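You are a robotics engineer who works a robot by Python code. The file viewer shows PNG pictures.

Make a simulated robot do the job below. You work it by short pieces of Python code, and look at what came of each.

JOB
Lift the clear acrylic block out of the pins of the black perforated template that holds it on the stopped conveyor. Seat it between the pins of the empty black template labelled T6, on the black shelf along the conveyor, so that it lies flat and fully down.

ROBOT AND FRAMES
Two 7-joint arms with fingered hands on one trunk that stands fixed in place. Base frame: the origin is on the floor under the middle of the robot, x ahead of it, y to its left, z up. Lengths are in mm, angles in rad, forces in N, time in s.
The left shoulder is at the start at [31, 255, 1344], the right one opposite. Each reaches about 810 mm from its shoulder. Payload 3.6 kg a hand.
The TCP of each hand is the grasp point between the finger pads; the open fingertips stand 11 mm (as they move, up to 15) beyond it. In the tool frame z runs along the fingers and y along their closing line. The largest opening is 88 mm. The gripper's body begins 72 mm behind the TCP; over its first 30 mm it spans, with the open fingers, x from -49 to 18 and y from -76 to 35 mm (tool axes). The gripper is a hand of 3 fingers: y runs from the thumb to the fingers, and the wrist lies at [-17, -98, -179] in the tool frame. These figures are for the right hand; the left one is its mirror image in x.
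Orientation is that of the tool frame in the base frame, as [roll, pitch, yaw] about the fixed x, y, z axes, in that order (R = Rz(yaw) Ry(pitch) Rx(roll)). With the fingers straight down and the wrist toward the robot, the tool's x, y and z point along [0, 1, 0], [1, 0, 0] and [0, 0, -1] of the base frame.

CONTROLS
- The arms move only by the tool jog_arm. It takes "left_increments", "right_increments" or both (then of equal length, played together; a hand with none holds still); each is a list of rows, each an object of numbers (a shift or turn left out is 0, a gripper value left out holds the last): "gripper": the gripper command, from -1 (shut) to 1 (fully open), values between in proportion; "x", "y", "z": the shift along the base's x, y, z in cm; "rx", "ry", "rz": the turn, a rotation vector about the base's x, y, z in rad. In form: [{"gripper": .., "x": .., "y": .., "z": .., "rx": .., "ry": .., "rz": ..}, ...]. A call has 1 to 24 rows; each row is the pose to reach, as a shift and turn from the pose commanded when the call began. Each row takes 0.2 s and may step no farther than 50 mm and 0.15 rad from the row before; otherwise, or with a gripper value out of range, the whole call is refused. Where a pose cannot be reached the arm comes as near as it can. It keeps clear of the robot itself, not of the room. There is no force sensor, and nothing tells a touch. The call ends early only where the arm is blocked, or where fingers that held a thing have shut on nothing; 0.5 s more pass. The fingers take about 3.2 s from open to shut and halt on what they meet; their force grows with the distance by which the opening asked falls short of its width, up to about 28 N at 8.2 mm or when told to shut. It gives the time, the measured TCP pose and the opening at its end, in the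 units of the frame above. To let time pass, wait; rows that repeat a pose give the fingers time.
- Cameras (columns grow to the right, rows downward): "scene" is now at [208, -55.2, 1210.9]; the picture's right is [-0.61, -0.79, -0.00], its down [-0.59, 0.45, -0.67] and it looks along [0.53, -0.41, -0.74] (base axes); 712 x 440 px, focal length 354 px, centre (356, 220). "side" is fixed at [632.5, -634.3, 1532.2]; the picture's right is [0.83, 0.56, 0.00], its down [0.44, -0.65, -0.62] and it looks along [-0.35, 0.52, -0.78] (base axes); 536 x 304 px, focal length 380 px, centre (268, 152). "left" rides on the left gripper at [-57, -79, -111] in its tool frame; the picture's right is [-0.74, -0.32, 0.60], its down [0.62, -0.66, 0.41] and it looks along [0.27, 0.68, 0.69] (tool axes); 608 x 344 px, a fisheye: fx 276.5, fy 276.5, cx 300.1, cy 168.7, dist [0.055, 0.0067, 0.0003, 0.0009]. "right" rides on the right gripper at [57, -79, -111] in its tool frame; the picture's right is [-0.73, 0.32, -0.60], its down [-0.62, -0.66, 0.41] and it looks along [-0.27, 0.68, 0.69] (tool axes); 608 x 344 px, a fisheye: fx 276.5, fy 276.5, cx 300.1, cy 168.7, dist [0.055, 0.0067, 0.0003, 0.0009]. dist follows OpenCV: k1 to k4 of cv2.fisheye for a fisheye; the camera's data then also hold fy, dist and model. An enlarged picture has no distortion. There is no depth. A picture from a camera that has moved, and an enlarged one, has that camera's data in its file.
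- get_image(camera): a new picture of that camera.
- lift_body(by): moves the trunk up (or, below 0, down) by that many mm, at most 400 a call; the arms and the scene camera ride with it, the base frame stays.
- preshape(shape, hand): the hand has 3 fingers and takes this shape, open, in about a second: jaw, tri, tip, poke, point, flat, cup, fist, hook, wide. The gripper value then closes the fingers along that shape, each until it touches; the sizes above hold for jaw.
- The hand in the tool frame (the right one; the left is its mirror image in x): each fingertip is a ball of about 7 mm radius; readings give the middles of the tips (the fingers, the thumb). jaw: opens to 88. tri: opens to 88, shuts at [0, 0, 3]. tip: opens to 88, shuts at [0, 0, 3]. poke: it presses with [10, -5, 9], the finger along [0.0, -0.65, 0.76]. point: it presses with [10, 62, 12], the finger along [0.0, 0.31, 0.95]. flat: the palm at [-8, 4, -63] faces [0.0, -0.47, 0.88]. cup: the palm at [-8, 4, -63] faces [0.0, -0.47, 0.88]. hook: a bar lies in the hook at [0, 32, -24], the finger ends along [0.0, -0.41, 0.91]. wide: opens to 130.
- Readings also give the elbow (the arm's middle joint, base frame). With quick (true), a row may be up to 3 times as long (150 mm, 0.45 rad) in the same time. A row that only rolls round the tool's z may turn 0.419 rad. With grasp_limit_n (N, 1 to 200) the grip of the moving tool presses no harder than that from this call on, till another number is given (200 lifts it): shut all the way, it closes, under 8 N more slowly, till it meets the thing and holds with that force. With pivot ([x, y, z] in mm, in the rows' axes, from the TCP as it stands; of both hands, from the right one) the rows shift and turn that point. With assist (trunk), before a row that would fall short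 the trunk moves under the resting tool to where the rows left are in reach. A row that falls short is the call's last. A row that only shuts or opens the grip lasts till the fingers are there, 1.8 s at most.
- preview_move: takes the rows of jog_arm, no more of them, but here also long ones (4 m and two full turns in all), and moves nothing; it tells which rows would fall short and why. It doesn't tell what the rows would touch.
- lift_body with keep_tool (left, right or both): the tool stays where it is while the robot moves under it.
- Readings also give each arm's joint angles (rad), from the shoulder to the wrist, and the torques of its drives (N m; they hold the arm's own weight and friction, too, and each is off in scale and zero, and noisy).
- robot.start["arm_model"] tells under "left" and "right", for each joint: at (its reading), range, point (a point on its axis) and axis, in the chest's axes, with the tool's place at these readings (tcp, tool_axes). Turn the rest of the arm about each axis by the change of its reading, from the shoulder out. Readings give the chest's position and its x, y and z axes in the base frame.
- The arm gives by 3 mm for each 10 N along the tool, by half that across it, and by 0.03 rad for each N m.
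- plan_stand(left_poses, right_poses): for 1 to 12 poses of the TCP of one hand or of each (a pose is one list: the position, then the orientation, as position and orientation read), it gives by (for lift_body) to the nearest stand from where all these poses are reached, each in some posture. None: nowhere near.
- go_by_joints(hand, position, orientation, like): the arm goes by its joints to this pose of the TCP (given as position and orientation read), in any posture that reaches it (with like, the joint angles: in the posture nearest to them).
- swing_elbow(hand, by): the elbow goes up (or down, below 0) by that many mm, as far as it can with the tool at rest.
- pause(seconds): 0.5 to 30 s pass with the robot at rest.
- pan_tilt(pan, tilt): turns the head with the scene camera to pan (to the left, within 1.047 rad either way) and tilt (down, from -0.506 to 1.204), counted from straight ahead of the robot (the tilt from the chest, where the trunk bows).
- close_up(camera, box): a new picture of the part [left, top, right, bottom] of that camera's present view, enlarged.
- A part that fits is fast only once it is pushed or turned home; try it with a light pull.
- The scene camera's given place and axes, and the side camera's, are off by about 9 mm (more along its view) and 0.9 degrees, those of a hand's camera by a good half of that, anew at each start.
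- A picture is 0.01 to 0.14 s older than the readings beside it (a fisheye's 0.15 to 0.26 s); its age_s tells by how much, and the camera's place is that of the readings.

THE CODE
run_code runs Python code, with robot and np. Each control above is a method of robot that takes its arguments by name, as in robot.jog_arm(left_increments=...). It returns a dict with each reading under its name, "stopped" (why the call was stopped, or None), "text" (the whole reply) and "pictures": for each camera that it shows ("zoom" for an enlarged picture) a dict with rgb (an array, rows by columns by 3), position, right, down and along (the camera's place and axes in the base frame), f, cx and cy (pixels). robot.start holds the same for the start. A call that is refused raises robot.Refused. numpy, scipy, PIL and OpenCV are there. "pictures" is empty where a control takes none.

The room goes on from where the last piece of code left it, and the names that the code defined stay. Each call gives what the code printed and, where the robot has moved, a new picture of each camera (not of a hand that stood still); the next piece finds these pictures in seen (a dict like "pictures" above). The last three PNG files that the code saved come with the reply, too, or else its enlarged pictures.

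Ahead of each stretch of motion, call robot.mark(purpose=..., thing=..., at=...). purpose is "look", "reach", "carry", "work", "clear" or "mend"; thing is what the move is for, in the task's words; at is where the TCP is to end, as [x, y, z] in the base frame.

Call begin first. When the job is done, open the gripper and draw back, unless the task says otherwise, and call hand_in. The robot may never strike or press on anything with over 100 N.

Request:
begin()

```text
The code runs in /workdir/runs/start0.
clock: 0.0
left_position: [409.2, -61.3, 1113.3]
left_orientation: [-3.139, -0.002, 1.57]
left_gripper_width: 87.9
left_shape: jaw
left_fingertips: [[-10.3, 51.6, 2.7], [10.5, 50.6, 2.9], [0.6, -51.6, 1.5]]
left_joint angles: [0.75, -0.152, -0.977, 1.84, -0.023, -2.007, 0.976]
left_joint torques: [12.35, -4.72, 2.75, 2.97, -0.23, 0.24, 0.02]
left_elbow: [245.6, 183.8, 1125.2]
right_position: [317.5, -382.9, 1033.8]
right_orientation: [-3.14, -0.001, 1.569]
right_gripper_width: 87.6
right_shape: jaw
right_fingertips: [[9.7, 50.7, 3.7], [-10.0, 51.0, 3.2], [0.0, -50.9, 0.8]]
right_joint angles: [-0.606, 1.0, 0.349, 2.416, 0.66, -1.129, 0.593]
right_joint torques: [1.82, 5.01, 4.18, 3.61, -0.28, 0.58, 0.05]
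right_elbow: [-44.7, -521.5, 1199.6]
trunk travel left (down, up): [-485.0, 272.0]
chest position: [13.1, -2.2, 1343.2]
chest axes: [[0.9996, 0.0, -0.0296], [0.0, 1.0, 0.0014], [0.0296, -0.0014, 0.9996]]
head pan, tilt: [-0.658, 0.834]
at 0 s; pictures: scene, right, left, side
```

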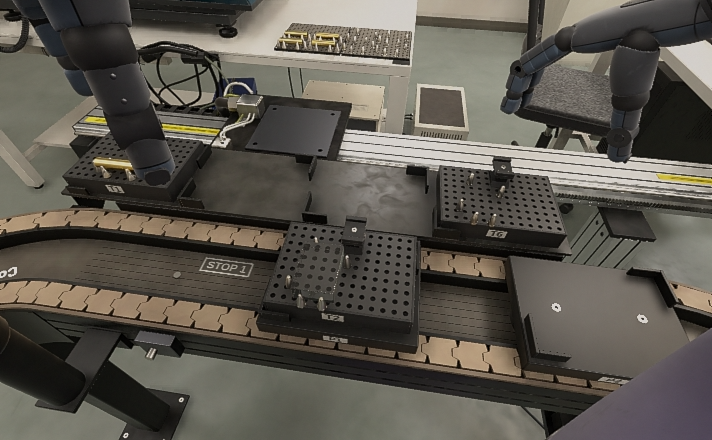

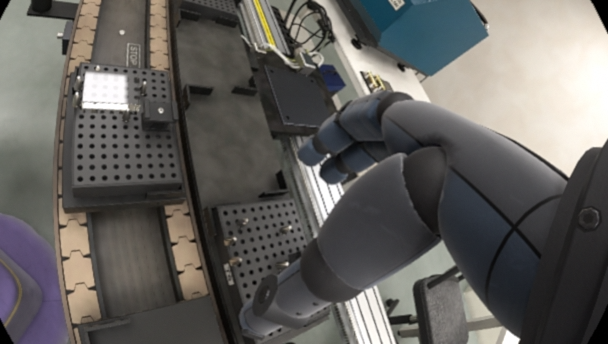

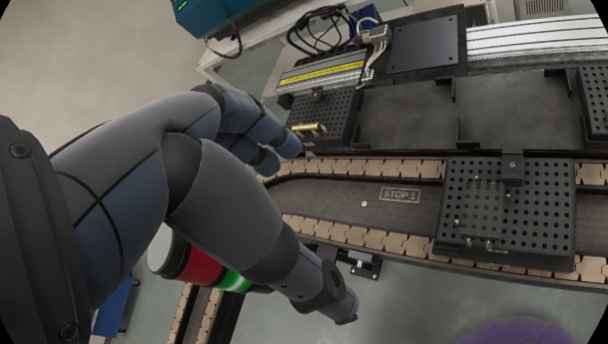

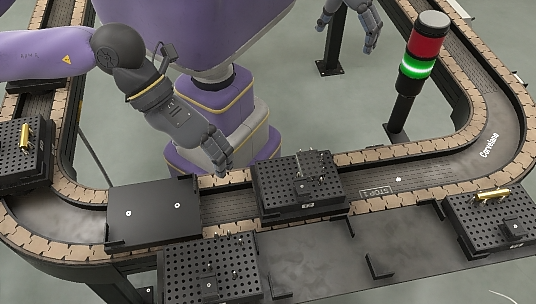

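```python
import cv2, json
from PIL import Image
S=robot.start
print(S.keys())
for k,v in S['pictures'].items():
    print(k,{a:b for a,b in v.items() if a!='rgb'})
def save(p,name):
    Image.fromarray(p['rgb'] if isinstance(p,dict) else p).save(name)
z1=robot.close_up(camera='scene',box=[250,200,430,360])['pictures']['zoom']
z2=robot.close_up(camera='scene',box=[425,140,585,260])['pictures']['zoom']
print({a:b for a,b in z1.items() if a!='rgb'}, z1['rgb'].shape)
save(z1,'z1.png');save(z2,'z2.png')
print(S['arm_model'])
```

```text
dict_keys(['stopped', 'text', 'clock', 'left_position', 'left_orientation', 'left_gripper_width', 'left_shape', 'left_fingertips', 'left_joint angles', 'left_joint torques', 'left_elbow', 'right_position', 'right_orientation', 'right_gripper_width', 'right_shape', 'right_fingertips', 'right_joint angles', 'right_joint torques', 'right_elbow', 'trunk travel left (down, up)', 'chest position', 'chest axes', 'head pan, tilt', 'pictures', 'arm_model'])
scene {'position': array([ 208. ,  -55.2, 1210.9]), 'right': array([-6.110e-01, -7.916e-01, -1.000e-04]), 'down': array([-0.5878,  0.4538, -0.6698]), 'along': array([ 0.5302, -0.4092, -0.7426]), 'f': 354.0, 'cx': 356.0, 'cy': 220.0, 'age_s': 0.087}
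right {'position': array([ 239.4, -324.4, 1146. ]), 'right': array([ 0.32  , -0.7356,  0.5971]), 'down': array([-0.666 , -0.6229, -0.4104]), 'along': array([ 0.6737, -0.2664, -0.6892]), 'f': 276.5, 'cx': 300.1, 'cy': 168.7, 'fy': 276.5, 'dist': array([0.055 , 0.0067, 0.0003, 0.0009]), 'model': 'fisheye', 'age_s': 0.173}
left {'position': array([ 330.3, -118.5, 1223.7]), 'right': array([-0.3199, -0.7332, -0.6   ]), 'down': array([-0.6649,  0.6249, -0.4091]), 'along': array([ 0.675 ,  0.2681, -0.6874]), 'f': 276.5, 'cx': 300.1, 'cy': 168.7, 'fy': 276.5, 'dist': array([0.055 , 0.0067, 0.0003, 0.0009]), 'model': 'fisheye', 'age_s': 0.244}
side {'position': array([ 632.5, -634.3, 1532.2]), 'right': array([0.8301, 0.5576, 0.    ]), 'down': array([ 0.4364, -0.6497, -0.6225]), 'along': array([-0.3471,  0.5167, -0.7826]), 'f': 379.5, 'cx': 268.0, 'cy': 152.0, 'age_s': 0.093}
{'position': array([ 208. ,  -55.2, 1210.9]), 'right': array([-6.110e-01, -7.916e-01, -1.000e-04]), 'down': array([-0.5878,  0.4538, -0.6698]), 'along': array([ 0.5302, -0.4092, -0.7426]), 'f': 973.4, 'cx': 400.0, 'cy': 55.0, 'age_s': 0.087} (440, 712, 3)
{'left': {'at': [0.75049, -0.15097, -0.97738, 1.83888, -0.02269, -2.00661, 0.97581], 'range': [[-1.15192, 2.96706], [-0.40143, 2.56563], [-2.56563, 2.56563], [0.03491, 2.51327], [-2.86234, 2.86234], [-2.00713, 2.00713], [-3.00197, 3.00197]], 'point': [[17.6, 188.5, 0.5], [17.6, 256.6, 0.4], [80.8, 242.4, -67.1], [237.8, 185.4, -210.9], [271.5, 105.7, -167.8], [297.4, -41.1, -40.8], [331.9, -41.1, -83.7]], 'axis': [[0.0, -1.0, 0.0014], [0.7301, 0.001, 0.6833], [-0.6755, 0.1515, 0.7216], [-0.6628, -0.5535, -0.5043], [-0.1325, 0.7496, -0.6485], [-0.6459, -0.5616, -0.5171], [-0.6257, 0.0012, 0.7801]], 'slides': [False, False, False, False, False, False, False],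 'tcp': [400.6, -58.1, -216.6], 'tool_axes': [[-0.0002, 1.0, -0.0018], [0.9995, 0.0003, 0.0302], [0.0302, -0.0018, -0.9995]]}, 'right': {'at': [-0.60528, 0.99972, 0.34872, 2.41554, 0.66008, -1.12993, 0.59359], 'range': [[-1.15192, 2.96706], [-0.40143, 2.56563], [-2.56563, 2.56563], [0.03491, 2.51327], [-2.86234, 2.86234], [-2.00713, 2.00713], [-3.00197, 3.00197]], 'point': [[17.6, -184.6, 1.0], [17.6, -252.7, 1.1], [-11.1, -331.5, -40.4], [-50.8, -520.8, -146.0], [42.2, -494.4, -148.6], [208.9, -395.2, -122.1], [243.3, -395.2, -165.0]], 'axis': [[0.0, -1.0, 0.0014], [-0.8233, 0.0009, 0.5676], [-0.3068, -0.842, -0.4438], [0.1674, -0.5067, 0.8457], [0.8515, 0.5067, 0.1351], [0.4369, -0.828, 0.3516], [0.6255, -0.0012, -0.7802]], 'slides': [False, False, False, False, False, False, False], 'tcp': [312.1, -378.7, -298.1], 'tool_axes': [[-0.0006, 1.0, -0.002], [0.9995, 0.0006, 0.03], [0.03, -0.002, -0.9995]]}}
at 0 s; pictures: z1.png, z2.png
```

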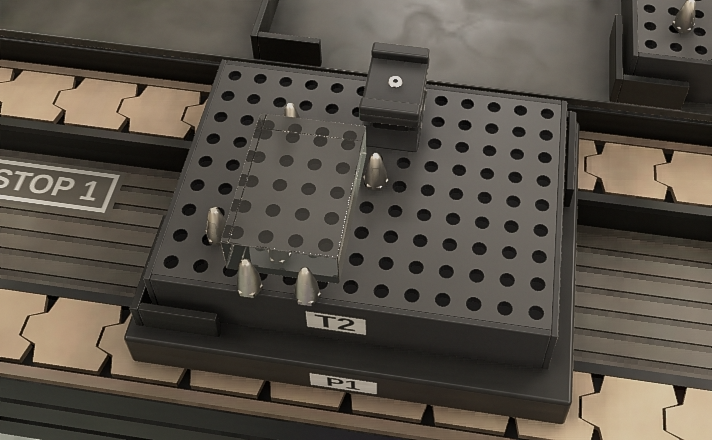

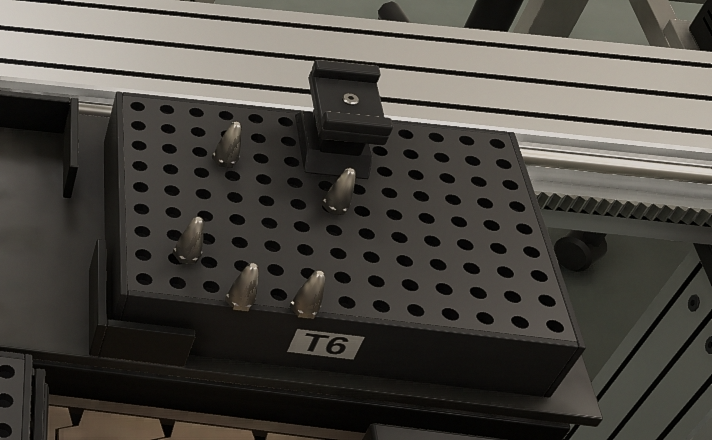

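```python
def cu(cam,box): return robot.close_up(camera=cam,box=box)['pictures']['zoom']
a1=cu('scene',[270,225,390,320]); save(a1,'a1.png')
a2=cu('side',[245,135,355,225]); save(a2,'a2.png')
a3=cu('side',[150,220,275,304]); save(a3,'a3.png')
```

```text
at 0 s; pictures: a1.png, a2.png, a3.png
```

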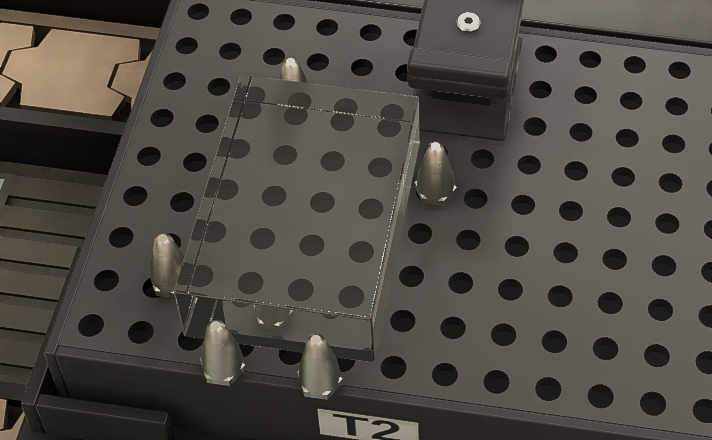

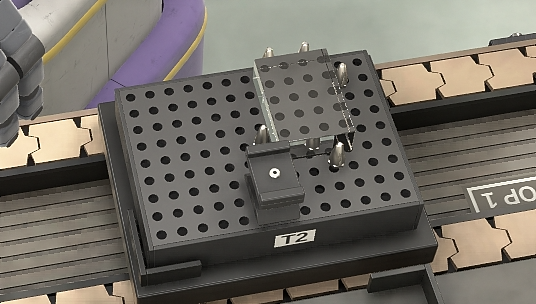

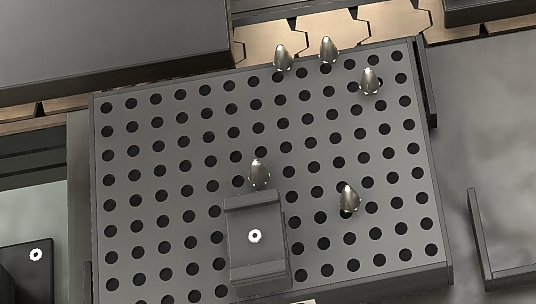

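```python
b1=cu('right',[55,45,200,210]); save(b1,'b1.png')
b2=cu('left',[430,140,590,280]); save(b2,'b2.png')
b3=cu('right',[200,185,340,320]); save(b3,'b3.png')
for b in (b1,b2,b3): print({a:c for a,c in b.items() if a!='rgb'}, b['rgb'].shape)
```

```text
{'position': array([ 239.4, -324.4, 1146. ]), 'right': array([ 0.32  , -0.7356,  0.5971]), 'down': array([-0.666 , -0.6229, -0.4104]), 'along': array([ 0.6737, -0.2664, -0.6892]), 'f': 717.0, 'cx': 878.8, 'cy': 456.4, 'age_s': 0.173} (608, 608, 3)
{'position': array([ 330.3, -118.5, 1223.7]), 'right': array([-0.3199, -0.7332, -0.6   ]), 'down': array([-0.6649,  0.6249, -0.4091]), 'along': array([ 0.675 ,  0.2681, -0.6874]), 'f': 541.8, 'cx': -272.3, 'cy': 175.8, 'age_s': 0.244} (608, 608, 3)
{'position': array([ 239.4, -324.4, 1146. ]), 'right': array([ 0.32  , -0.7356,  0.5971]), 'down': array([-0.666 , -0.6229, -0.4104]), 'along': array([ 0.6737, -0.2664, -0.6892]), 'f': 1066.5, 'cx': 438.7, 'cy': -59.3, 'age_s': 0.173} (608, 608, 3)
at 0 s; pictures: b1.png, b2.png, b3.png
```

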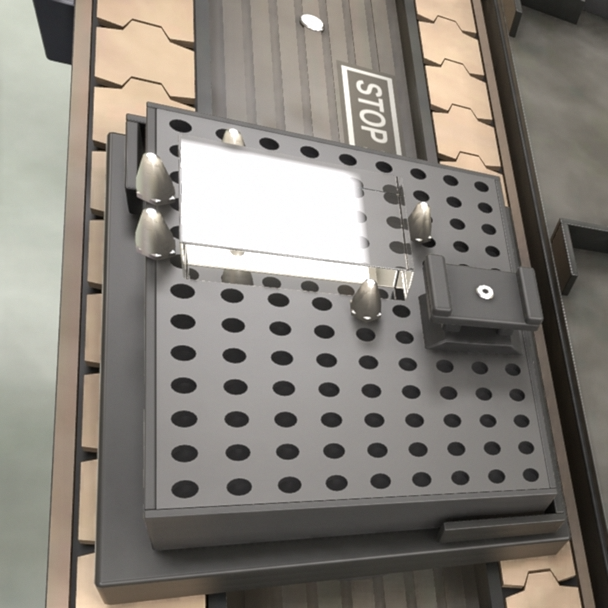

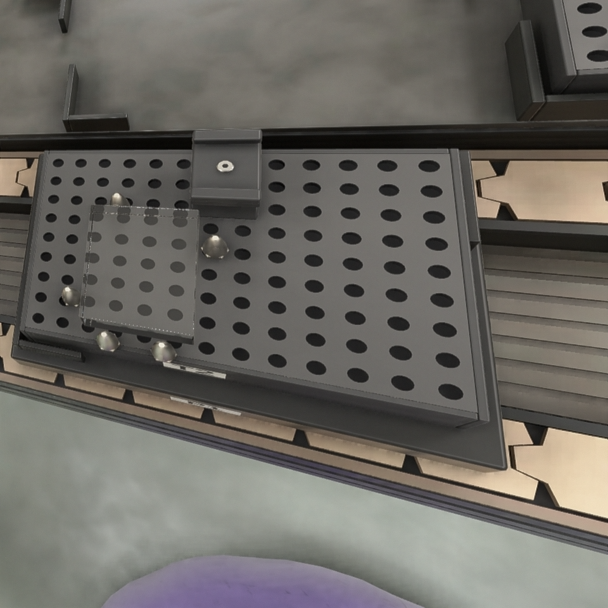

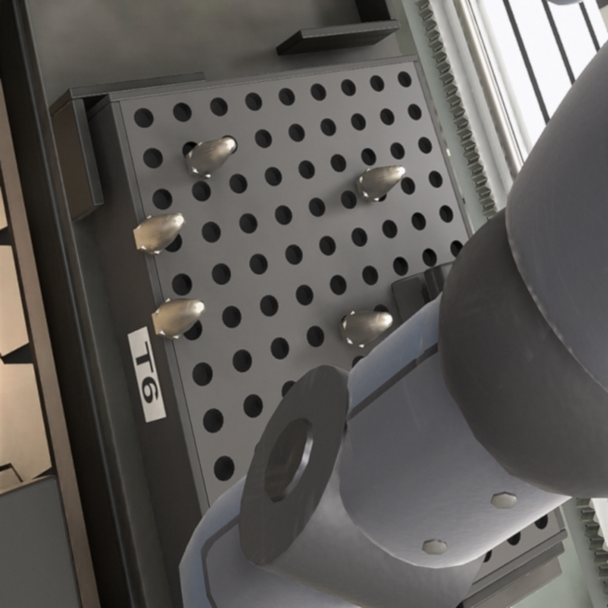

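```python
from scipy.optimize import least_squares
from scipy.spatial.transform import Rotation as Rot
from scipy import ndimage as ndi
def camR(p):
    M=np.array([p['right'],p['down'],p['along']]).T
    u,s,vt=np.linalg.svd(M); return u@vt
def blob(img,c,r):
    g=img.astype(float).mean(2)
    x0,y0=int(round(c[0])),int(round(c[1])); R=int(r)
    if x0-R<0 or y0-R<0 or x0+R>=g.shape[1] or y0+R>=g.shape[0]: return None
    w=g[y0-R:y0+R+1,x0-R:x0+R+1]
    ws=ndi.gaussian_filter(w,0.7)
    bg=np.percentile(ws,65); lo=np.percentile(ws[R-2:R+3,R-2:R+3],50)
    if lo>0.72*bg: return None
    th=lo+0.55*(bg-lo)
    lab,n=ndi.label(ws<th); l=lab[R,R]
    if l==0: return None
    m=ndi.binary_fill_holes(lab==l)
    if m[0].any() or m[-1].any() or m[:,0].any() or m[:,-1].any(): return None
    ys,xs=np.nonzero(m)
    if len(xs)<12: return None
    C=np.cov(np.array([xs,ys])); area=4*np.pi*np.sqrt(np.linalg.det(C))
    if abs(len(xs)/area-1)>0.04: return None
    return np.array([xs.mean()+x0-R,ys.mean()+y0-R]),len(xs)
def fitgrid(p,seed,name=None,skip=lambda i,j:False,tol=1.0):
    src=np.array([k for k in seed],float); dst=np.array([seed[k] for k in seed],float)
    H,_=cv2.findHomography(src,dst,0)
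    ap=lambda H,q:cv2.perspectiveTransform(np.array(q,float).reshape(-1,1,2),H).reshape(-1,2)
    for it in range(3):
        out={}
        for i in range(13):
            for j in range(9):
                if skip(i,j): continue
                c=ap(H,[(i,j),(i+1,j),(i,j+1)])
                r=0.55*max(np.linalg.norm(c[1]-c[0]),np.linalg.norm(c[2]-c[0]))
                b=blob(p['rgb'],c[0],r)
                if b is not None and np.linalg.norm(b[0]-c[0])<(4 if it==0 else 1.5*tol): out[(i,j)]=b[0]
        H,m=cv2.findHomography(np.array(list(out),float),np.array(list(out.values())),cv2.RANSAC,tol)
    e=np.linalg.norm(ap(H,list(out))-np.array(list(out.values())),axis=1)
    out={k:v for (k,v),ee in zip(out.items(),e) if ee<tol}
    print(name,len(out),'rms',np.sqrt((e[e<tol]**2).mean()).round(2))
    return out,H
under=lambda i,j:(1<=i<=6 and j<=7)
G={}
G['z1']=('scene','T2',z1)+fitgrid(z1,{(0,0):(172,262),(12,0):(536,312),(0,8):(235,76),(12,8):(547,113)},'z1',under)
G['z2']=('scene','T6',z2)+fitgrid(z2,{(0,0):(144,279),(12,0):(555,326),(0,8):(138,106),(12,8):(497,143)},'z2')
G['b1']=('right','T2',b1)+fitgrid(b1,{(0,0):(181,126),(12,0):(185,489),(0,8):(482,186),(12,8):(531,476)},'b1',under)
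G['b2']=('left','T2',b2)+fitgrid(b2,{(0,0):(38,318),(12,0):(450,391),(0,8):(58,162),(12,8):(429,165)},'b2',under)
G['a2']=('side','T2',a2)+fitgrid(a2,{(0,0):(363,64),(12,0):(131,97),(0,8):(405,193),(12,8):(161,235)},'a2',under)
G['a3']=('side','T6',a3)+fitgrid(a3,{(0,0):(397,55),(12,0):(106,107),(0,8):(431,250),(12,7):(111,285)},'a3')
G['b3']=('right','T6',b3)+fitgrid(b3,{(0,0):(143,117),(0,8):(404,78),(8,0):(224,467),(4,8):(446,213)},'b3')
```

```text
z1 64 rms 0.1
z2 97 rms 0.11
b1 59 rms 0.12
b2 65 rms 0.11
a2 62 rms 0.12
a3 98 rms 0.1
b3 52 rms 0.08
at 0 s; pictures: none, as the robot has not moved
```

```python
np.set_printoptions(precision=3,suppress=True,linewidth=150)
cams=['scene','side','left','right']
def campose(p,d):
    R=camR(p); return p['position']+R@d[:3], R@Rot.from_rotvec(d[3:]).as_matrix()
def proj(p,d,X):
    c,R=campose(p,d); q=(np.atleast_2d(X)-c)@R
    return np.c_[p['f']*q[:,0]/q[:,2]+p['cx']-0.5,p['f']*q[:,1]/q[:,2]+p['cy']-0.5]
def TR(t): # template frame: u along i (to the right), v along j (away), w up
    a=t[3]; return np.array([[np.sin(a),-np.cos(a),0],[np.cos(a),np.sin(a),0],[0,0,1]]).T
def T2B(t,q): return np.atleast_2d(q)@TR(t).T+t[:3]
def B2T(t,X): return (np.atleast_2d(X)-t[:3])@TR(t)
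def unpack(x): return x[0:2],{'T2':x[2:6],'T6':x[6:10]},{c:x[10+6*k:16+6*k] for k,c in enumerate(cams)}
sig={'scene':[4.5,4.5,7,.009,.009,.009],'side':[4.5,4.5,7,.009,.009,.009],'left':[2.7,2.7,4,.005,.005,.005],'right':[2.7,2.7,4,.005,.005,.005]}
def res(x):
    pt,T,D=unpack(x); r=[]
    for k,(c,t,p,o,H) in G.items():
        ij=np.array(list(o),float); X=T2B(T[t],np.c_[ij*pt,np.zeros(len(ij))])
        r.append(((proj(p,D[c],X)-np.array(list(o.values())))/0.25).ravel())
    for c in cams: r.append(D[c]/np.array(sig[c]))
    return np.concatenate(r)
x0=np.r_[12,12,300,-100,900,-0.5,330,-350,900,-0.5,np.zeros(24)]
s=least_squares(res,x0,x_scale='jac'); pt,T,D=unpack(s.x)
cov=np.linalg.inv(s.jac.T@s.jac)
print(pt,T,D,s.cost,len(s.fun)); print(np.sqrt(np.diag(cov))[:10])
```

```text
[13.118 13.446] {'T2': array([ 438.767, -113.458,  839.735,   -0.787]), 'T6': array([ 407.56 , -379.838,  835.768,   -0.787])} {'scene': array([ 1.255, -5.148,  1.348, -0.001,  0.002, -0.021]), 'side': array([-4.776,  2.037,  1.632, -0.003, -0.001,  0.001]), 'left': array([-2.009,  3.515, -0.554,  0.01 , -0.   , -0.004]), 'right': array([ 1.198, -0.634,  4.336,  0.014,  0.005,  0.009])} 65.80436767600924 1018
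[0.11  0.112 2.275 2.014 3.603 0.003 2.134 2.094 3.629 0.003]
at 0 s; pictures: none, as the robot has not moved
```

```python
def crop(p,box,sc,name,grid=20):
    im=p['rgb'] if isinstance(p,dict) else p
    x0,y0,x1,y1=box
    c=cv2.resize(im[y0:y1,x0:x1],None,fx=sc,fy=sc,interpolation=cv2.INTER_CUBIC).copy()
    for x in range((x0//grid+1)*grid,x1,grid):
        X=int((x-x0+0.5)*sc); cv2.line(c,(X,0),(X,8),(255,255,0),1); cv2.putText(c,str(x),(X-12,20),0,0.35,(255,255,0),1)
    for y in range((y0//grid+1)*grid,y1,grid):
        Y=int((y-y0+0.5)*sc); cv2.line(c,(0,Y),(8,Y),(255,255,0),1); cv2.putText(c,str(y),(10,Y+4),0,0.35,(255,255,0),1)
    Image.fromarray(c).save(name); return c
crop(a1,(130,40,480,420),3,'c1.png')
crop(b1,(120,100,460,340),3,'c2.png')
crop(a2,(230,25,380,185),6,'c3.png')
```

```text
at 0 s; pictures: c1.png, c2.png, c3.png
```

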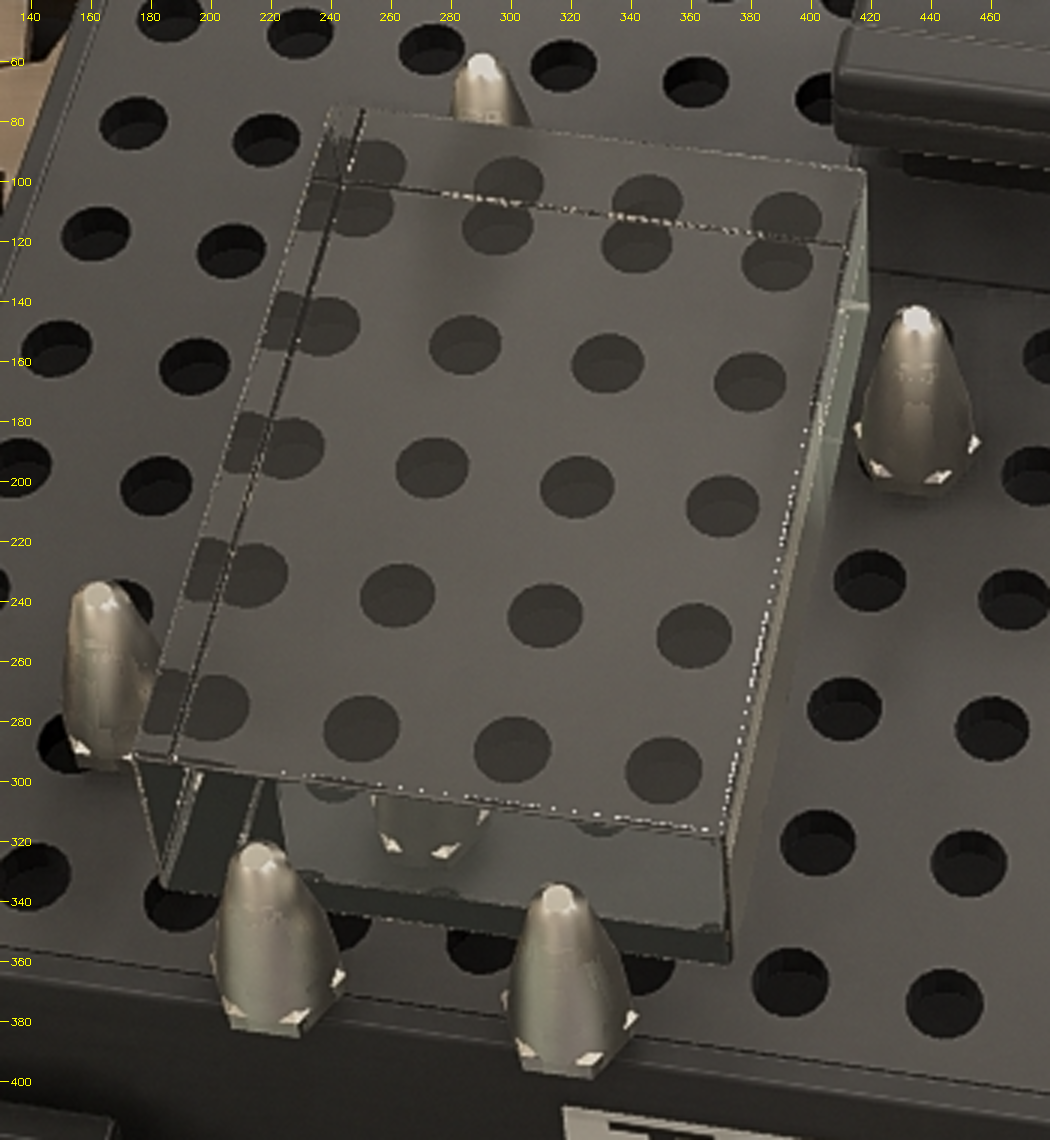

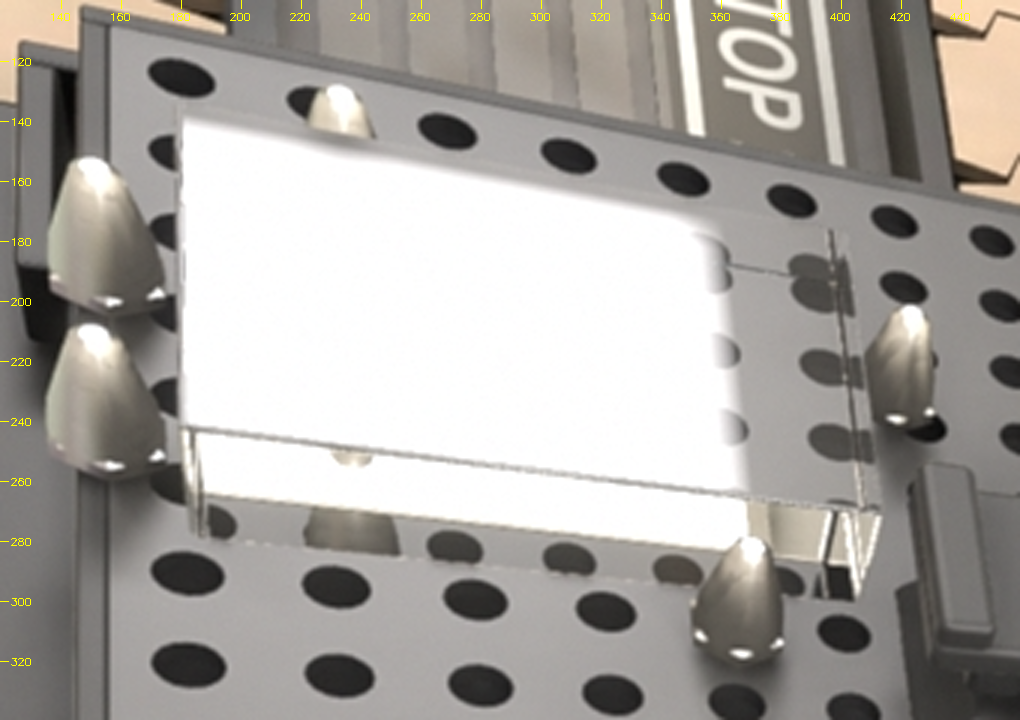

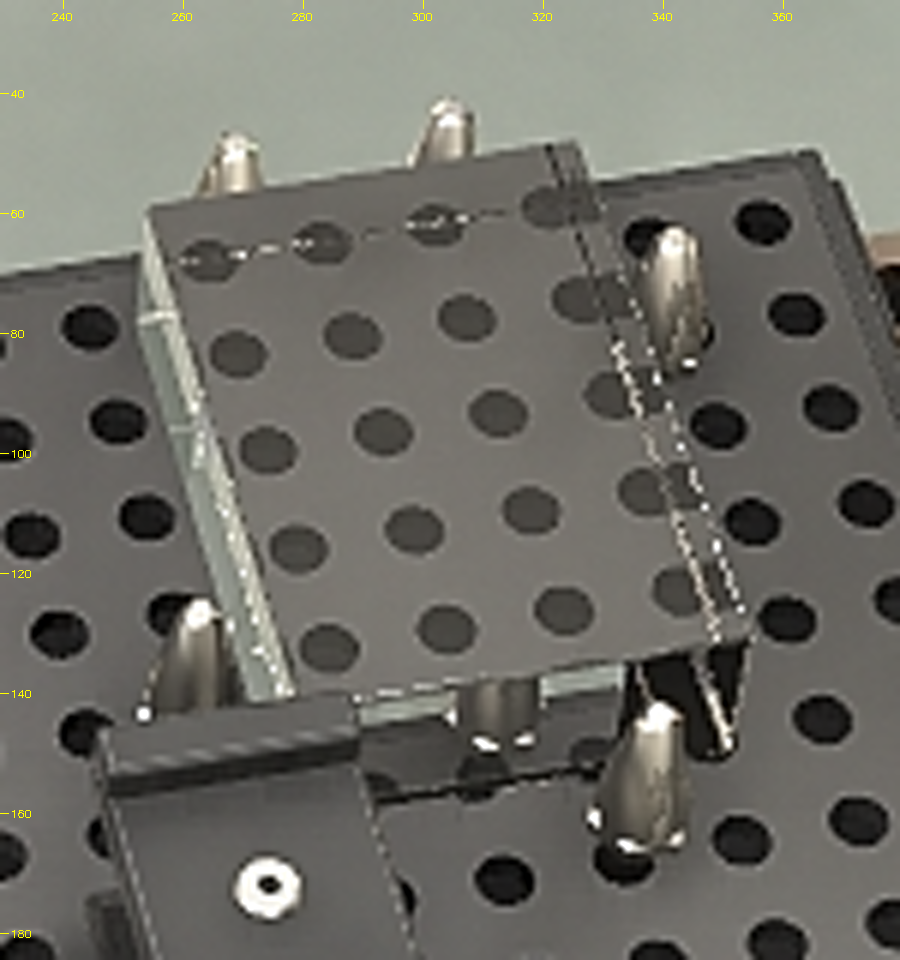

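```python
def ray(p,d,px):
    c,R=campose(p,d); v=R@np.array([(px[0]+0.5-p['cx'])/p['f'],(px[1]+0.5-p['cy'])/p['f'],1]); return c,v/np.linalg.norm(v)
def tri(obs):
    A=np.zeros((3,3));b=np.zeros(3);rs=[]
    for p,d,px in obs:
        c,v=ray(p,d,px); M=np.eye(3)-np.outer(v,v); A+=M;b+=M@c; rs.append((c,M))
    X=np.linalg.solve(A,b); return X,np.array([np.linalg.norm(M@(X-c)) for c,M in rs])
sc,si,le,ri=D['scene'],D['side'],D['left'],D['right']
pts={
'pin_nearL':[(a1,sc,(215.5,325)),(b1,ri,(150,155)),(a2,si,(304.5,43)),(b2,le,(104,336))],
'pin_nearR':[(a1,sc,(315.7,339)),(b1,ri,(150,210.5)),(a2,si,(268.7,48.5)),(b2,le,(160,347))],
'pin_left':[(a1,sc,(162.5,237.5)),(b1,ri,(232.5,130.5)),(a2,si,(342,64))],
'pin_right':[(a1,sc,(435,145)),(b1,ri,(370.3,281.5)),(a2,si,(262.5,126))],
'pin_far':[(a1,sc,(290,61)),(b1,ri,(423.3,203.5)),(a2,si,(339.2,143.5))],
'top_nearL':[(a1,sc,(174,290.5)),(b1,ri,(179,132.5)),(a2,si,(325.7,48))],
'top_nearR':[(a1,sc,(371.5,317.5)),(b1,ri,(181,242)),(a2,si,(254,59))],
'top_farR':[(a1,sc,(418,96)),(b1,ri,(413,270))],
'top_farL':[(a1,sc,(239.5,75)),(b1,ri,(402,176)),(a2,si,(355,130.5))],
'bot_nearR':[(a1,sc,(373,360.5)),(b1,ri,(184,279))],
'bot_farR':[(a1,sc,(419,142)),(b1,ri,(405.5,300))],
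'screw':[(a1,sc,(468,21)),(b1,ri,(485,291.5)),(a2,si,(274.2,172)),(b2,le,(225,166))],
'clampNL':[(a1,sc,(409,62)),(b1,ri,(427,254.5)),(a2,si,(288.5,140))],
}
P2={}
for k,o in pts.items():
    X,e=tri(o); P2[k]=B2T(T['T2'],X)[0]; print(k,X,P2[k],e)
pts6={
'pin_nearL':[(z2,sc,(251.5,266)),(b3,ri,(181,219)),(a3,si,(327,39))],
'pin_nearR':[(z2,sc,(319.5,273.5)),(b3,ri,(201,306)),(a3,si,(280,46.5))],
'pin_left':[(z2,sc,(198,219.5)),(b3,ri,(233,144)),(a3,si,(369,70))],
'pin_right':[(z2,sc,(350.5,171)),(b3,ri,(388,320)),(a3,si,(257,161))],
'pin_far':[(z2,sc,(236.5,124)),(b3,ri,(402,172)),(a3,si,(347.5,187))],
}
P6={}
for k,o in pts6.items():
    X,e=tri(o); P6[k]=B2T(T['T6'],X)[0]; print(k,X,P6[k],e)
```

```text
pin_nearL [ 407.733 -134.455  860.702] [36.803 -7.04  20.967] [0.364 0.262 0.317 0.663]
pin_nearR [ 390.335 -151.67   860.527] [61.278 -7.132 20.792] [0.545 0.32  0.389 0.911]
pin_left [ 437.407 -136.646  860.891] [17.335 15.461 21.156] [0.093 0.123 0.09 ]
pin_right [ 419.827 -209.027  861.062] [80.887 54.31  21.327] [0.18  0.035 0.159]
pin_far [ 466.854 -193.487  860.867] [36.611 76.506 21.132] [0.011 0.144 0.151]
top_nearL [ 421.976 -131.174  861.55 ] [24.4    0.691 21.815] [0.124 0.205 0.142]
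top_nearR [ 387.11  -165.997  861.58 ] [73.677  0.737 21.846] [0.137 0.098 0.056]
top_farR [ 435.376 -214.364  862.143] [73.643 69.067 22.408] [0.07 0.07]
top_farL [ 470.615 -179.665  861.53 ] [24.189 69.373 21.795] [0.28  0.352 0.141]
bot_nearR [ 387.105 -165.874  840.146] [73.595  0.646  0.411] [0.175 0.175]
bot_farR [ 435.394 -214.499  840.926] [73.726 69.175  1.191] [0.031 0.031]
screw [ 445.392 -238.69   866.955] [83.725 93.366 27.22 ] [0.054 0.153 0.073 0.144]
clampNL [ 441.051 -215.226  869.775] [70.233 73.684 30.04 ] [0.456 0.565 0.518]
pin_nearL [ 377.436 -400.86   856.316] [36.175 -6.383 20.548] [0.286 0.5   0.39 ]
pin_nearR [ 359.469 -418.345  856.744] [61.244 -6.688 20.976] [0.308 0.39  0.238]
pin_left [ 406.63  -403.15   856.534] [17.118 15.851 20.766] [0.41  0.741 0.797]
pin_right [ 388.777 -474.761  856.715] [80.323 53.957 20.947] [0.327 0.764 1.033]
pin_far [ 435.446 -459.746  856.8  ] [36.672 76.276 21.032] [0.183 0.635 0.499]
at 0 s; pictures: none, as the robot has not moved
```

```python
h1=cu('scene',[480,0,712,180]); h2=cu('side',[140,80,260,190])
def toolR(o): return Rot.from_euler('xyz',o).as_matrix()
def tips(r): 
    return np.array(r['right_fingertips'])@toolR(r['right_orientation']).T+np.array(r['right_position'])
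def drawtips(p,d,r,name=None,rad=7):
    im=p['rgb'].copy(); c,R=campose(p,d)
    for X in tips(r):
        q=proj(p,d,X)[0]; z=((X-c)@R)[2]
        cv2.circle(im,(int(q[0]*16),int(q[1]*16)),int(rad*p['f']/z*16),(0,255,0),1,cv2.LINE_AA,4)
    if name: save(im,name)
    return im
drawtips(h1,sc,S,'h1.png');drawtips(h2,si,S,'h2.png')
h3=cu('right',[215,100,455,344]); drawtips(h3,ri,S,'h3.png')
g=T2B(T['T2'],[49,40,17.5])[0]; g6=T2B(T['T6'],[49,40,17.5])[0]; print(g,g6)
p0=np.array(S['right_position'])
rows=[dict(zip('xyz',((q-p0)/10).tolist()),rz=0.785) for q in (g+[0,0,45],g,g+[0,0,45],g6+[0,0,45],g6)]
print(robot.preview_move(right_increments=rows)['text'])
```

```text
[ 432.307 -176.38   857.235] [ 401.104 -442.762  853.268]
every row is in reach
right fingertips at the last pose, as now bent (base frame): [[429.0, -397.0, 852.0], [444.0, -412.0, 852.0], [364.0, -477.0, 854.0]]
at 0 s; pictures: scene, side, h1.png, h2.png, h3.png
```

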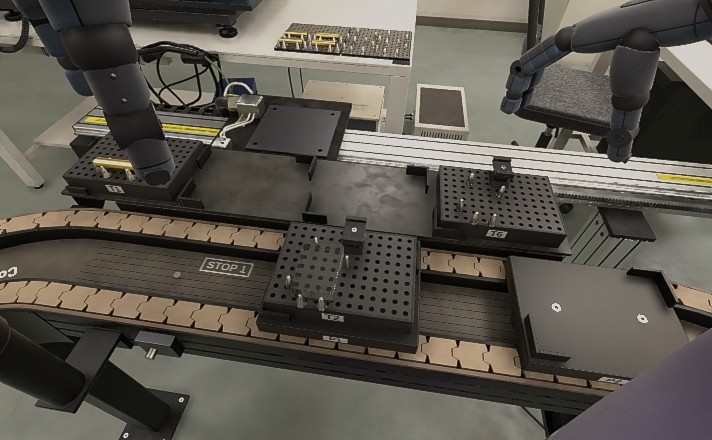

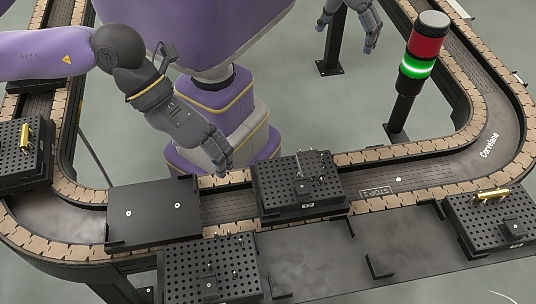

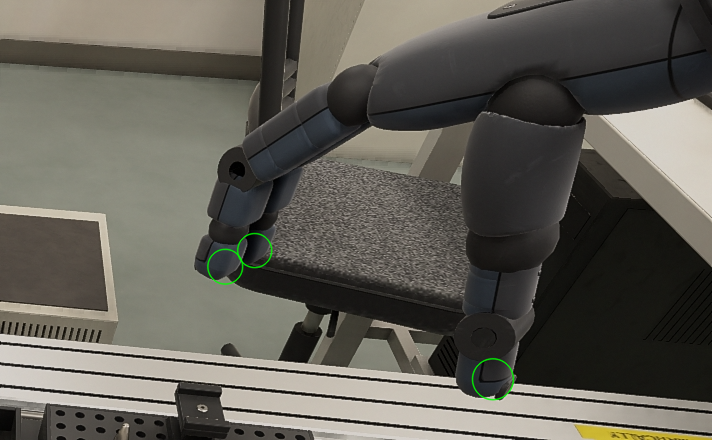

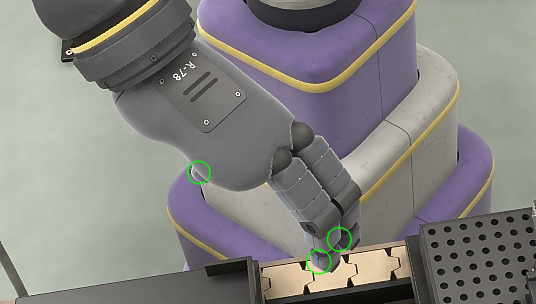

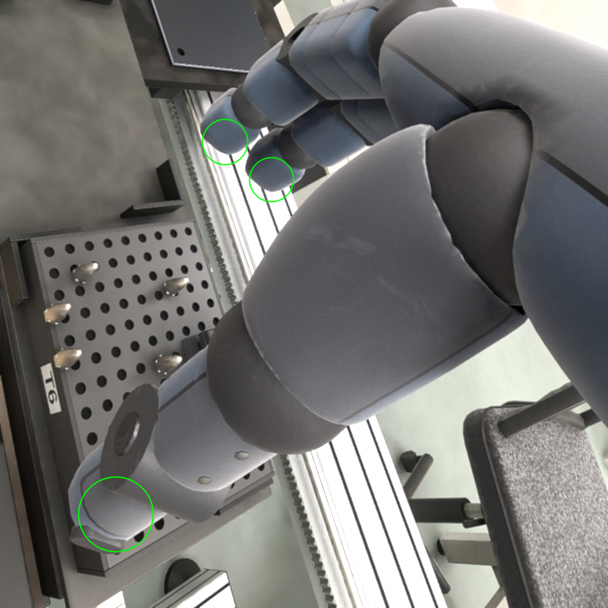

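```python
cmd=np.array(S['right_position'],float)
def mkrows(P,rv=None,gr=None):
    rows=[]
    for k,q in enumerate(P):
        r=dict(zip('xyz',(np.array(q)/10).round(4).tolist()))
        if rv is not None: r.update(dict(zip(('rx','ry','rz'),np.array(rv[k]).round(5).tolist())))
        if gr is not None: r['gripper']=float(gr[k])
        rows.append(r)
    return rows
def ease(n): 
    t=np.arange(1,n+1)/n; return t*t*(3-2*t)
def show(r):
    for k in ('stopped','clock','right_position','right_orientation','right_gripper_width','right_fingertips','right_joint angles','right_joint torques','right_elbow','chest position'): print(k,r[k])
hov=T2B(T['T2'],[49,39,55])[0]
d=hov-cmd; ctrl=np.array([d[0],d[1],d[2]*0.35]); e=ease(11)
P=[2*t*(1-t)*ctrl+t*t*d for t in e]
Rg=toolR([np.pi,0,np.pi+T['T2'][3]])
rv=Rot.from_matrix(Rg@toolR(S['right_orientation']).T).as_rotvec(); print(rv)
w=1-(1-e)**1.5
rows=mkrows(P,[rv*t for t in w],[1-0.55*t for t in w])
robot.mark(purpose='reach',thing='clear acrylic block',at=hov.tolist())
r1=robot.jog_arm(right_increments=rows); cmd=hov.copy(); show(r1); print(hov)
```

```text
[-0.    -0.002  0.786]
stopped None
clock 3.3
right_position [430.8, -174.6, 896.3]
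right_orientation [3.14, -0.001, 2.357]
right_gripper_width 63.7
right_fingertips [[9.7, 38.4, 2.9], [-10.2, 39.2, 2.6], [0.6, -39.7, 2.3]]
right_joint angles [0.344, 0.62, -0.717, 1.74, 0.75, -0.93, -0.138]
right_joint torques [7.5, 2.72, 3.87, 5.51, 0.03, 0.52, 0.1]
right_elbow [132.7, -420.4, 1097.4]
chest position [13.0, -0.9, 1343.2]
[ 431.601 -175.672  894.735]
at 3 s; pictures: scene, right, side
```

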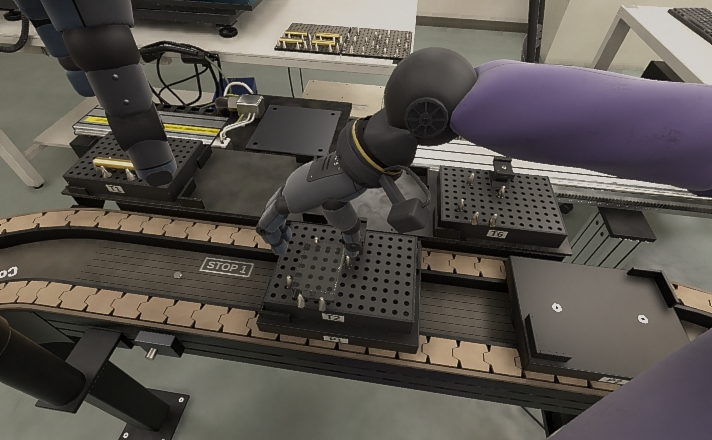

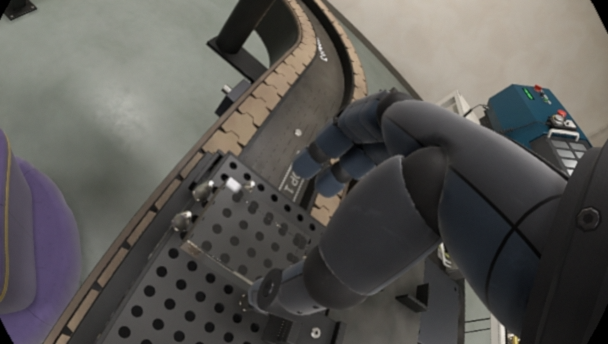

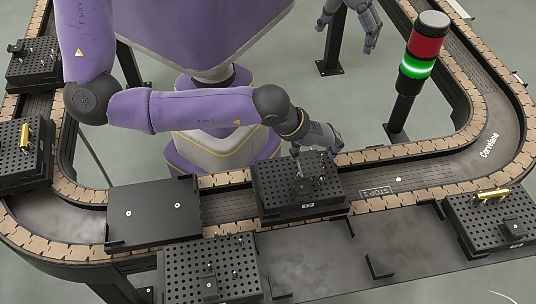

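```python
d1=cu('scene',[245,190,425,330]); d2=cu('side',[255,125,355,215]); d3=cu('right',[120,120,350,344]); d4=cu('left',[430,120,590,280])
drawtips(d1,sc,r1,'d1.png');drawtips(d2,si,r1,'d2.png');drawtips(d3,ri,r1,'d3.png')
```

```text
at 3 s; pictures: d1.png, d2.png, d3.png
```

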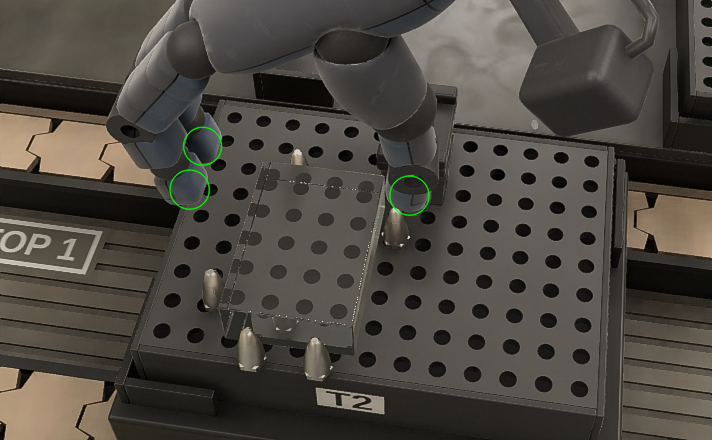

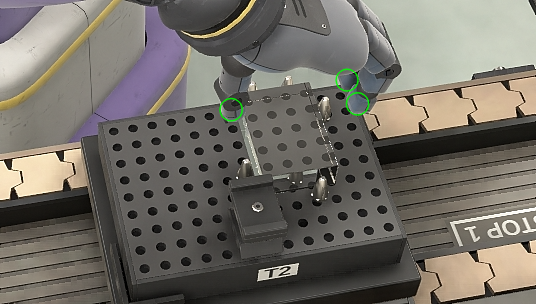

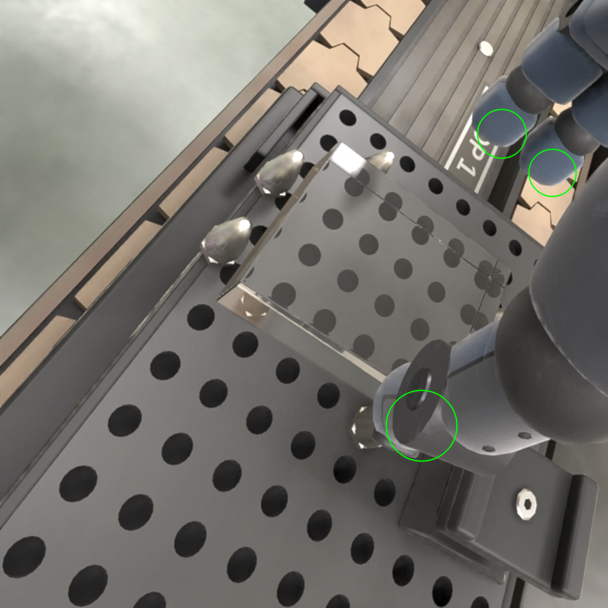

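```python
def autogrid(p,cam,t,name,skip=lambda i,j:False,seed=None,tol=1.0):
    if seed is None:
        ks=[(0,0),(10,0),(0,8),(10,8)]
        seed={k:tuple(proj(p,D[cam],T2B(T[t],[k[0]*pt[0],k[1]*pt[1],0]))[0]) for k in ks}
    return (cam,t,p)+fitgrid(p,seed,name,skip,tol)
und2=lambda i,j:(1<=i<=5 and j<=7)
G['d3']=autogrid(d3,'right','T2','d3',und2,seed={(0,0):(347,118),(6,0):(200,317),(10,0):(24,556),(0,6):(516,247),(8,6):(403,570)})
G['d1']=autogrid(d1,'scene','T2','d1',under)
def bundle():
    global pt,T,D,E
    keys=list(G); grp={k:(G[k][0],tuple(G[k][2]['position'])) for k in keys}
    gl=[g for g in dict.fromkeys(grp.values()) if g[0]!='side']
    def res(x):
        pt,T,D=unpack(x); r=[]; ex={g:x[34+6*n:40+6*n] for n,g in enumerate(gl)}
        for k,(c,t,p,o,H) in G.items():
            ij=np.array(list(o),float); X=T2B(T[t],np.c_[ij*pt,np.zeros(len(ij))])
            r.append(((proj(p,D[c]+ex.get(grp[k],0),X)-np.array(list(o.values())))/0.25).ravel())
        for c in cams: r.append(D[c]/np.array(sig[c]))
        for g in gl: r.append(ex[g]/np.array([.4,.4,.4,.0015,.0015,.0015]))
        return np.concatenate(r)
    x0=np.r_[pt,T['T2'],T['T6'],np.concatenate([D[c] for c in cams]),np.zeros(6*len(gl))]
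    s=least_squares(res,x0,x_scale='jac'); pt,T,D=unpack(s.x)
    ex={g:s.x[34+6*n:40+6*n] for n,g in enumerate(gl)}
    E={k:D[G[k][0]]+ex.get(grp[k],0) for k in keys}
    print(pt,T,D,s.cost,len(s.fun)); print(np.sqrt(np.diag(np.linalg.inv(s.jac.T@s.jac)))[:10])
    for g in gl: print(g[0],ex[g]*[1,1,1,1e3,1e3,1e3])
pt_old=pt.copy(); bundle()
print(B2T(T['T2'],tips(r1)),B2T(T['T2'],r1['right_position']))
drawtips(d1,E['d1'],r1,'d1.png');drawtips(d2,D['side'],r1,'d2.png');drawtips(d3,E['d3'],r1,'d3.png')
```

```text
d3 27 rms 0.14
d1 64 rms 0.17
[13.214 13.544] {'T2': array([ 435.098, -113.516,  838.309,   -0.785]), 'T6': array([ 404.202, -381.895,  834.309,   -0.785])} {'scene': array([ 4.612, -2.87 , -2.444, -0.   ,  0.001, -0.022]), 'side': array([-7.732,  1.53 , -2.548, -0.003, -0.002, -0.001]), 'left': array([-1.207,  5.52 , -4.495,  0.008, -0.001, -0.005]), 'right': array([1.79 , 3.503, 1.299, 0.013, 0.003, 0.006])} 84.70932100416081 1230
[0.046 0.048 1.232 1.045 2.355 0.003 1.299 1.281 2.364 0.003]
scene [ 0.06  -0.018  0.005 -0.102  0.012 -0.362]
right [-0.121 -0.113 -0.101  1.655  0.536  1.022]
left [-0.026  0.121 -0.045  0.742 -0.085 -0.418]
right [ 0.16   0.19   0.114 -0.452 -0.239 -0.462]
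scene [-0.024 -0.005 -0.013  0.09   0.002 -0.262]
[[ 7.85  30.417 55.161]
 [ 7.043 50.317 55.443]
 [85.947 39.544 55.628]] [[46.251 40.133 57.991]]
at 3 s; pictures: d1.png, d2.png, d3.png
```

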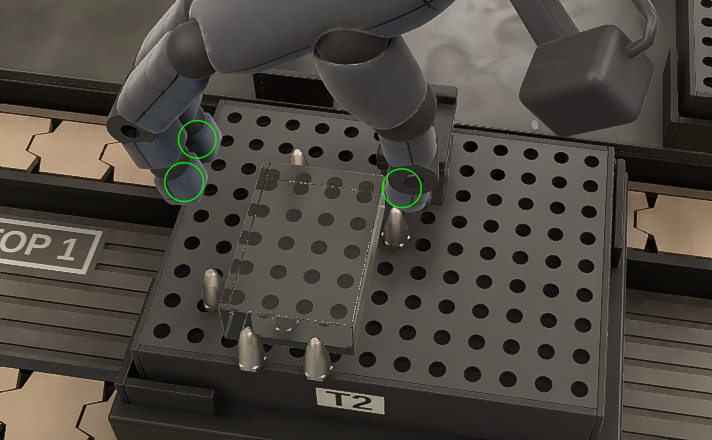

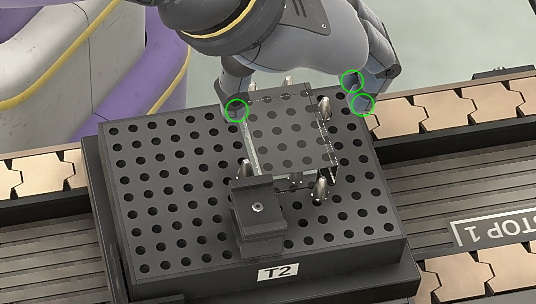

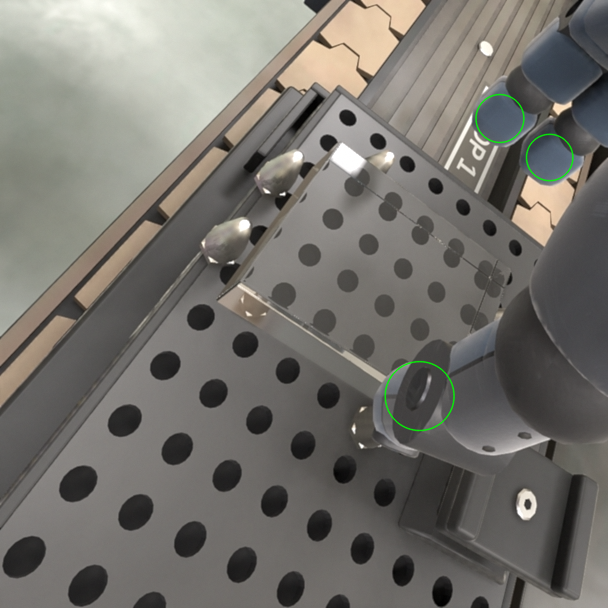

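```python
G['d4']=autogrid(d4,'left','T2','d4',under); bundle()
e1=cu('scene',[250,205,375,285]); drawtips(e1,E['d1'],r1,'e1.png')
e2=cu('left',[450,140,550,240]); drawtips(e2,E['d4'],r1,'e2.png')
e3=cu('side',[280,130,350,180]); drawtips(e3,D['side'],r1,'e3.png')
def remap(o): 
    m={id(a1):E['z1'],id(z2):E['z1'],id(b1):E['b1'],id(b3):E['b1'],id(b2):E['b2'],id(a2):D['side'],id(a3):D['side']}
    return [(p,m[id(p)],px) for p,d,px in o if p is not b2]
for k,o in pts.items():
    X,e=tri(remap(o)); P2[k]=B2T(T['T2'],X)[0]; print(k,P2[k],e)
for k,o in pts6.items():
    X,e=tri(remap(o)); P6[k]=B2T(T['T6'],X)[0]; print(k,P6[k],e)
```

```text
d4 42 rms 0.13
[13.214 13.544] {'T2': array([ 435.114, -113.547,  838.348,   -0.785]), 'T6': array([ 404.206, -381.931,  834.347,   -0.785])} {'scene': array([ 4.618, -2.915, -2.462, -0.   ,  0.001, -0.022]), 'side': array([-7.761,  1.535, -2.616, -0.003, -0.002, -0.001]), 'left': array([-1.307,  5.762, -4.446,  0.009, -0.001, -0.005]), 'right': array([1.833, 3.505, 1.273, 0.013, 0.003, 0.006])} 90.6961507938042 1320
[0.046 0.048 1.232 1.041 2.352 0.003 1.297 1.278 2.361 0.003]
scene [ 0.06  -0.019  0.005 -0.104  0.012 -0.361]
right [-0.118 -0.118 -0.098  1.658  0.54   1.026]
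left [ 0.019  0.076 -0.089  0.427 -0.124 -0.15 ]
right [ 0.158  0.195  0.111 -0.459 -0.241 -0.463]
scene [-0.024 -0.004 -0.013  0.092  0.003 -0.262]
left [-0.047  0.051  0.045  0.381  0.056 -0.329]
pin_nearL [37.088 -6.82  21.28 ] [0.061 0.229 0.236]
pin_nearR [61.977 -6.813 21.306] [0.003 0.234 0.236]
pin_left [17.462 15.573 21.312] [0.094 0.125 0.091]
pin_right [81.477 54.705 21.482] [0.181 0.034 0.16 ]
pin_far [36.879 77.063 21.286] [0.011 0.145 0.152]
top_nearL [24.578  0.696 21.976] [0.125 0.207 0.143]
top_nearR [74.214  0.742 22.007] [0.138 0.099 0.056]
top_farR [74.179 69.571 22.569] [0.07 0.07]
top_farL [24.366 69.877 21.953] [0.282 0.355 0.143]
bot_nearR [74.131  0.65   0.417] [0.177 0.177]
bot_farR [74.264 69.679  1.199] [0.032 0.032]
screw [84.324 94.098 27.451] [0.054 0.118 0.083]
clampNL [70.746 74.221 30.258] [0.459 0.568 0.522]
pin_nearL [36.438 -6.43  20.7  ] [0.289 0.505 0.393]
pin_nearR [61.69  -6.736 21.131] [0.311 0.394 0.24 ]
pin_left [17.243 15.966 20.919] [0.413 0.748 0.803]
pin_right [80.908 54.35  21.1  ] [0.33 0.77 1.04]
pin_far [36.94  76.831 21.184] [0.184 0.64  0.502]
at 3 s; pictures: e1.png, e2.png, e3.png
```

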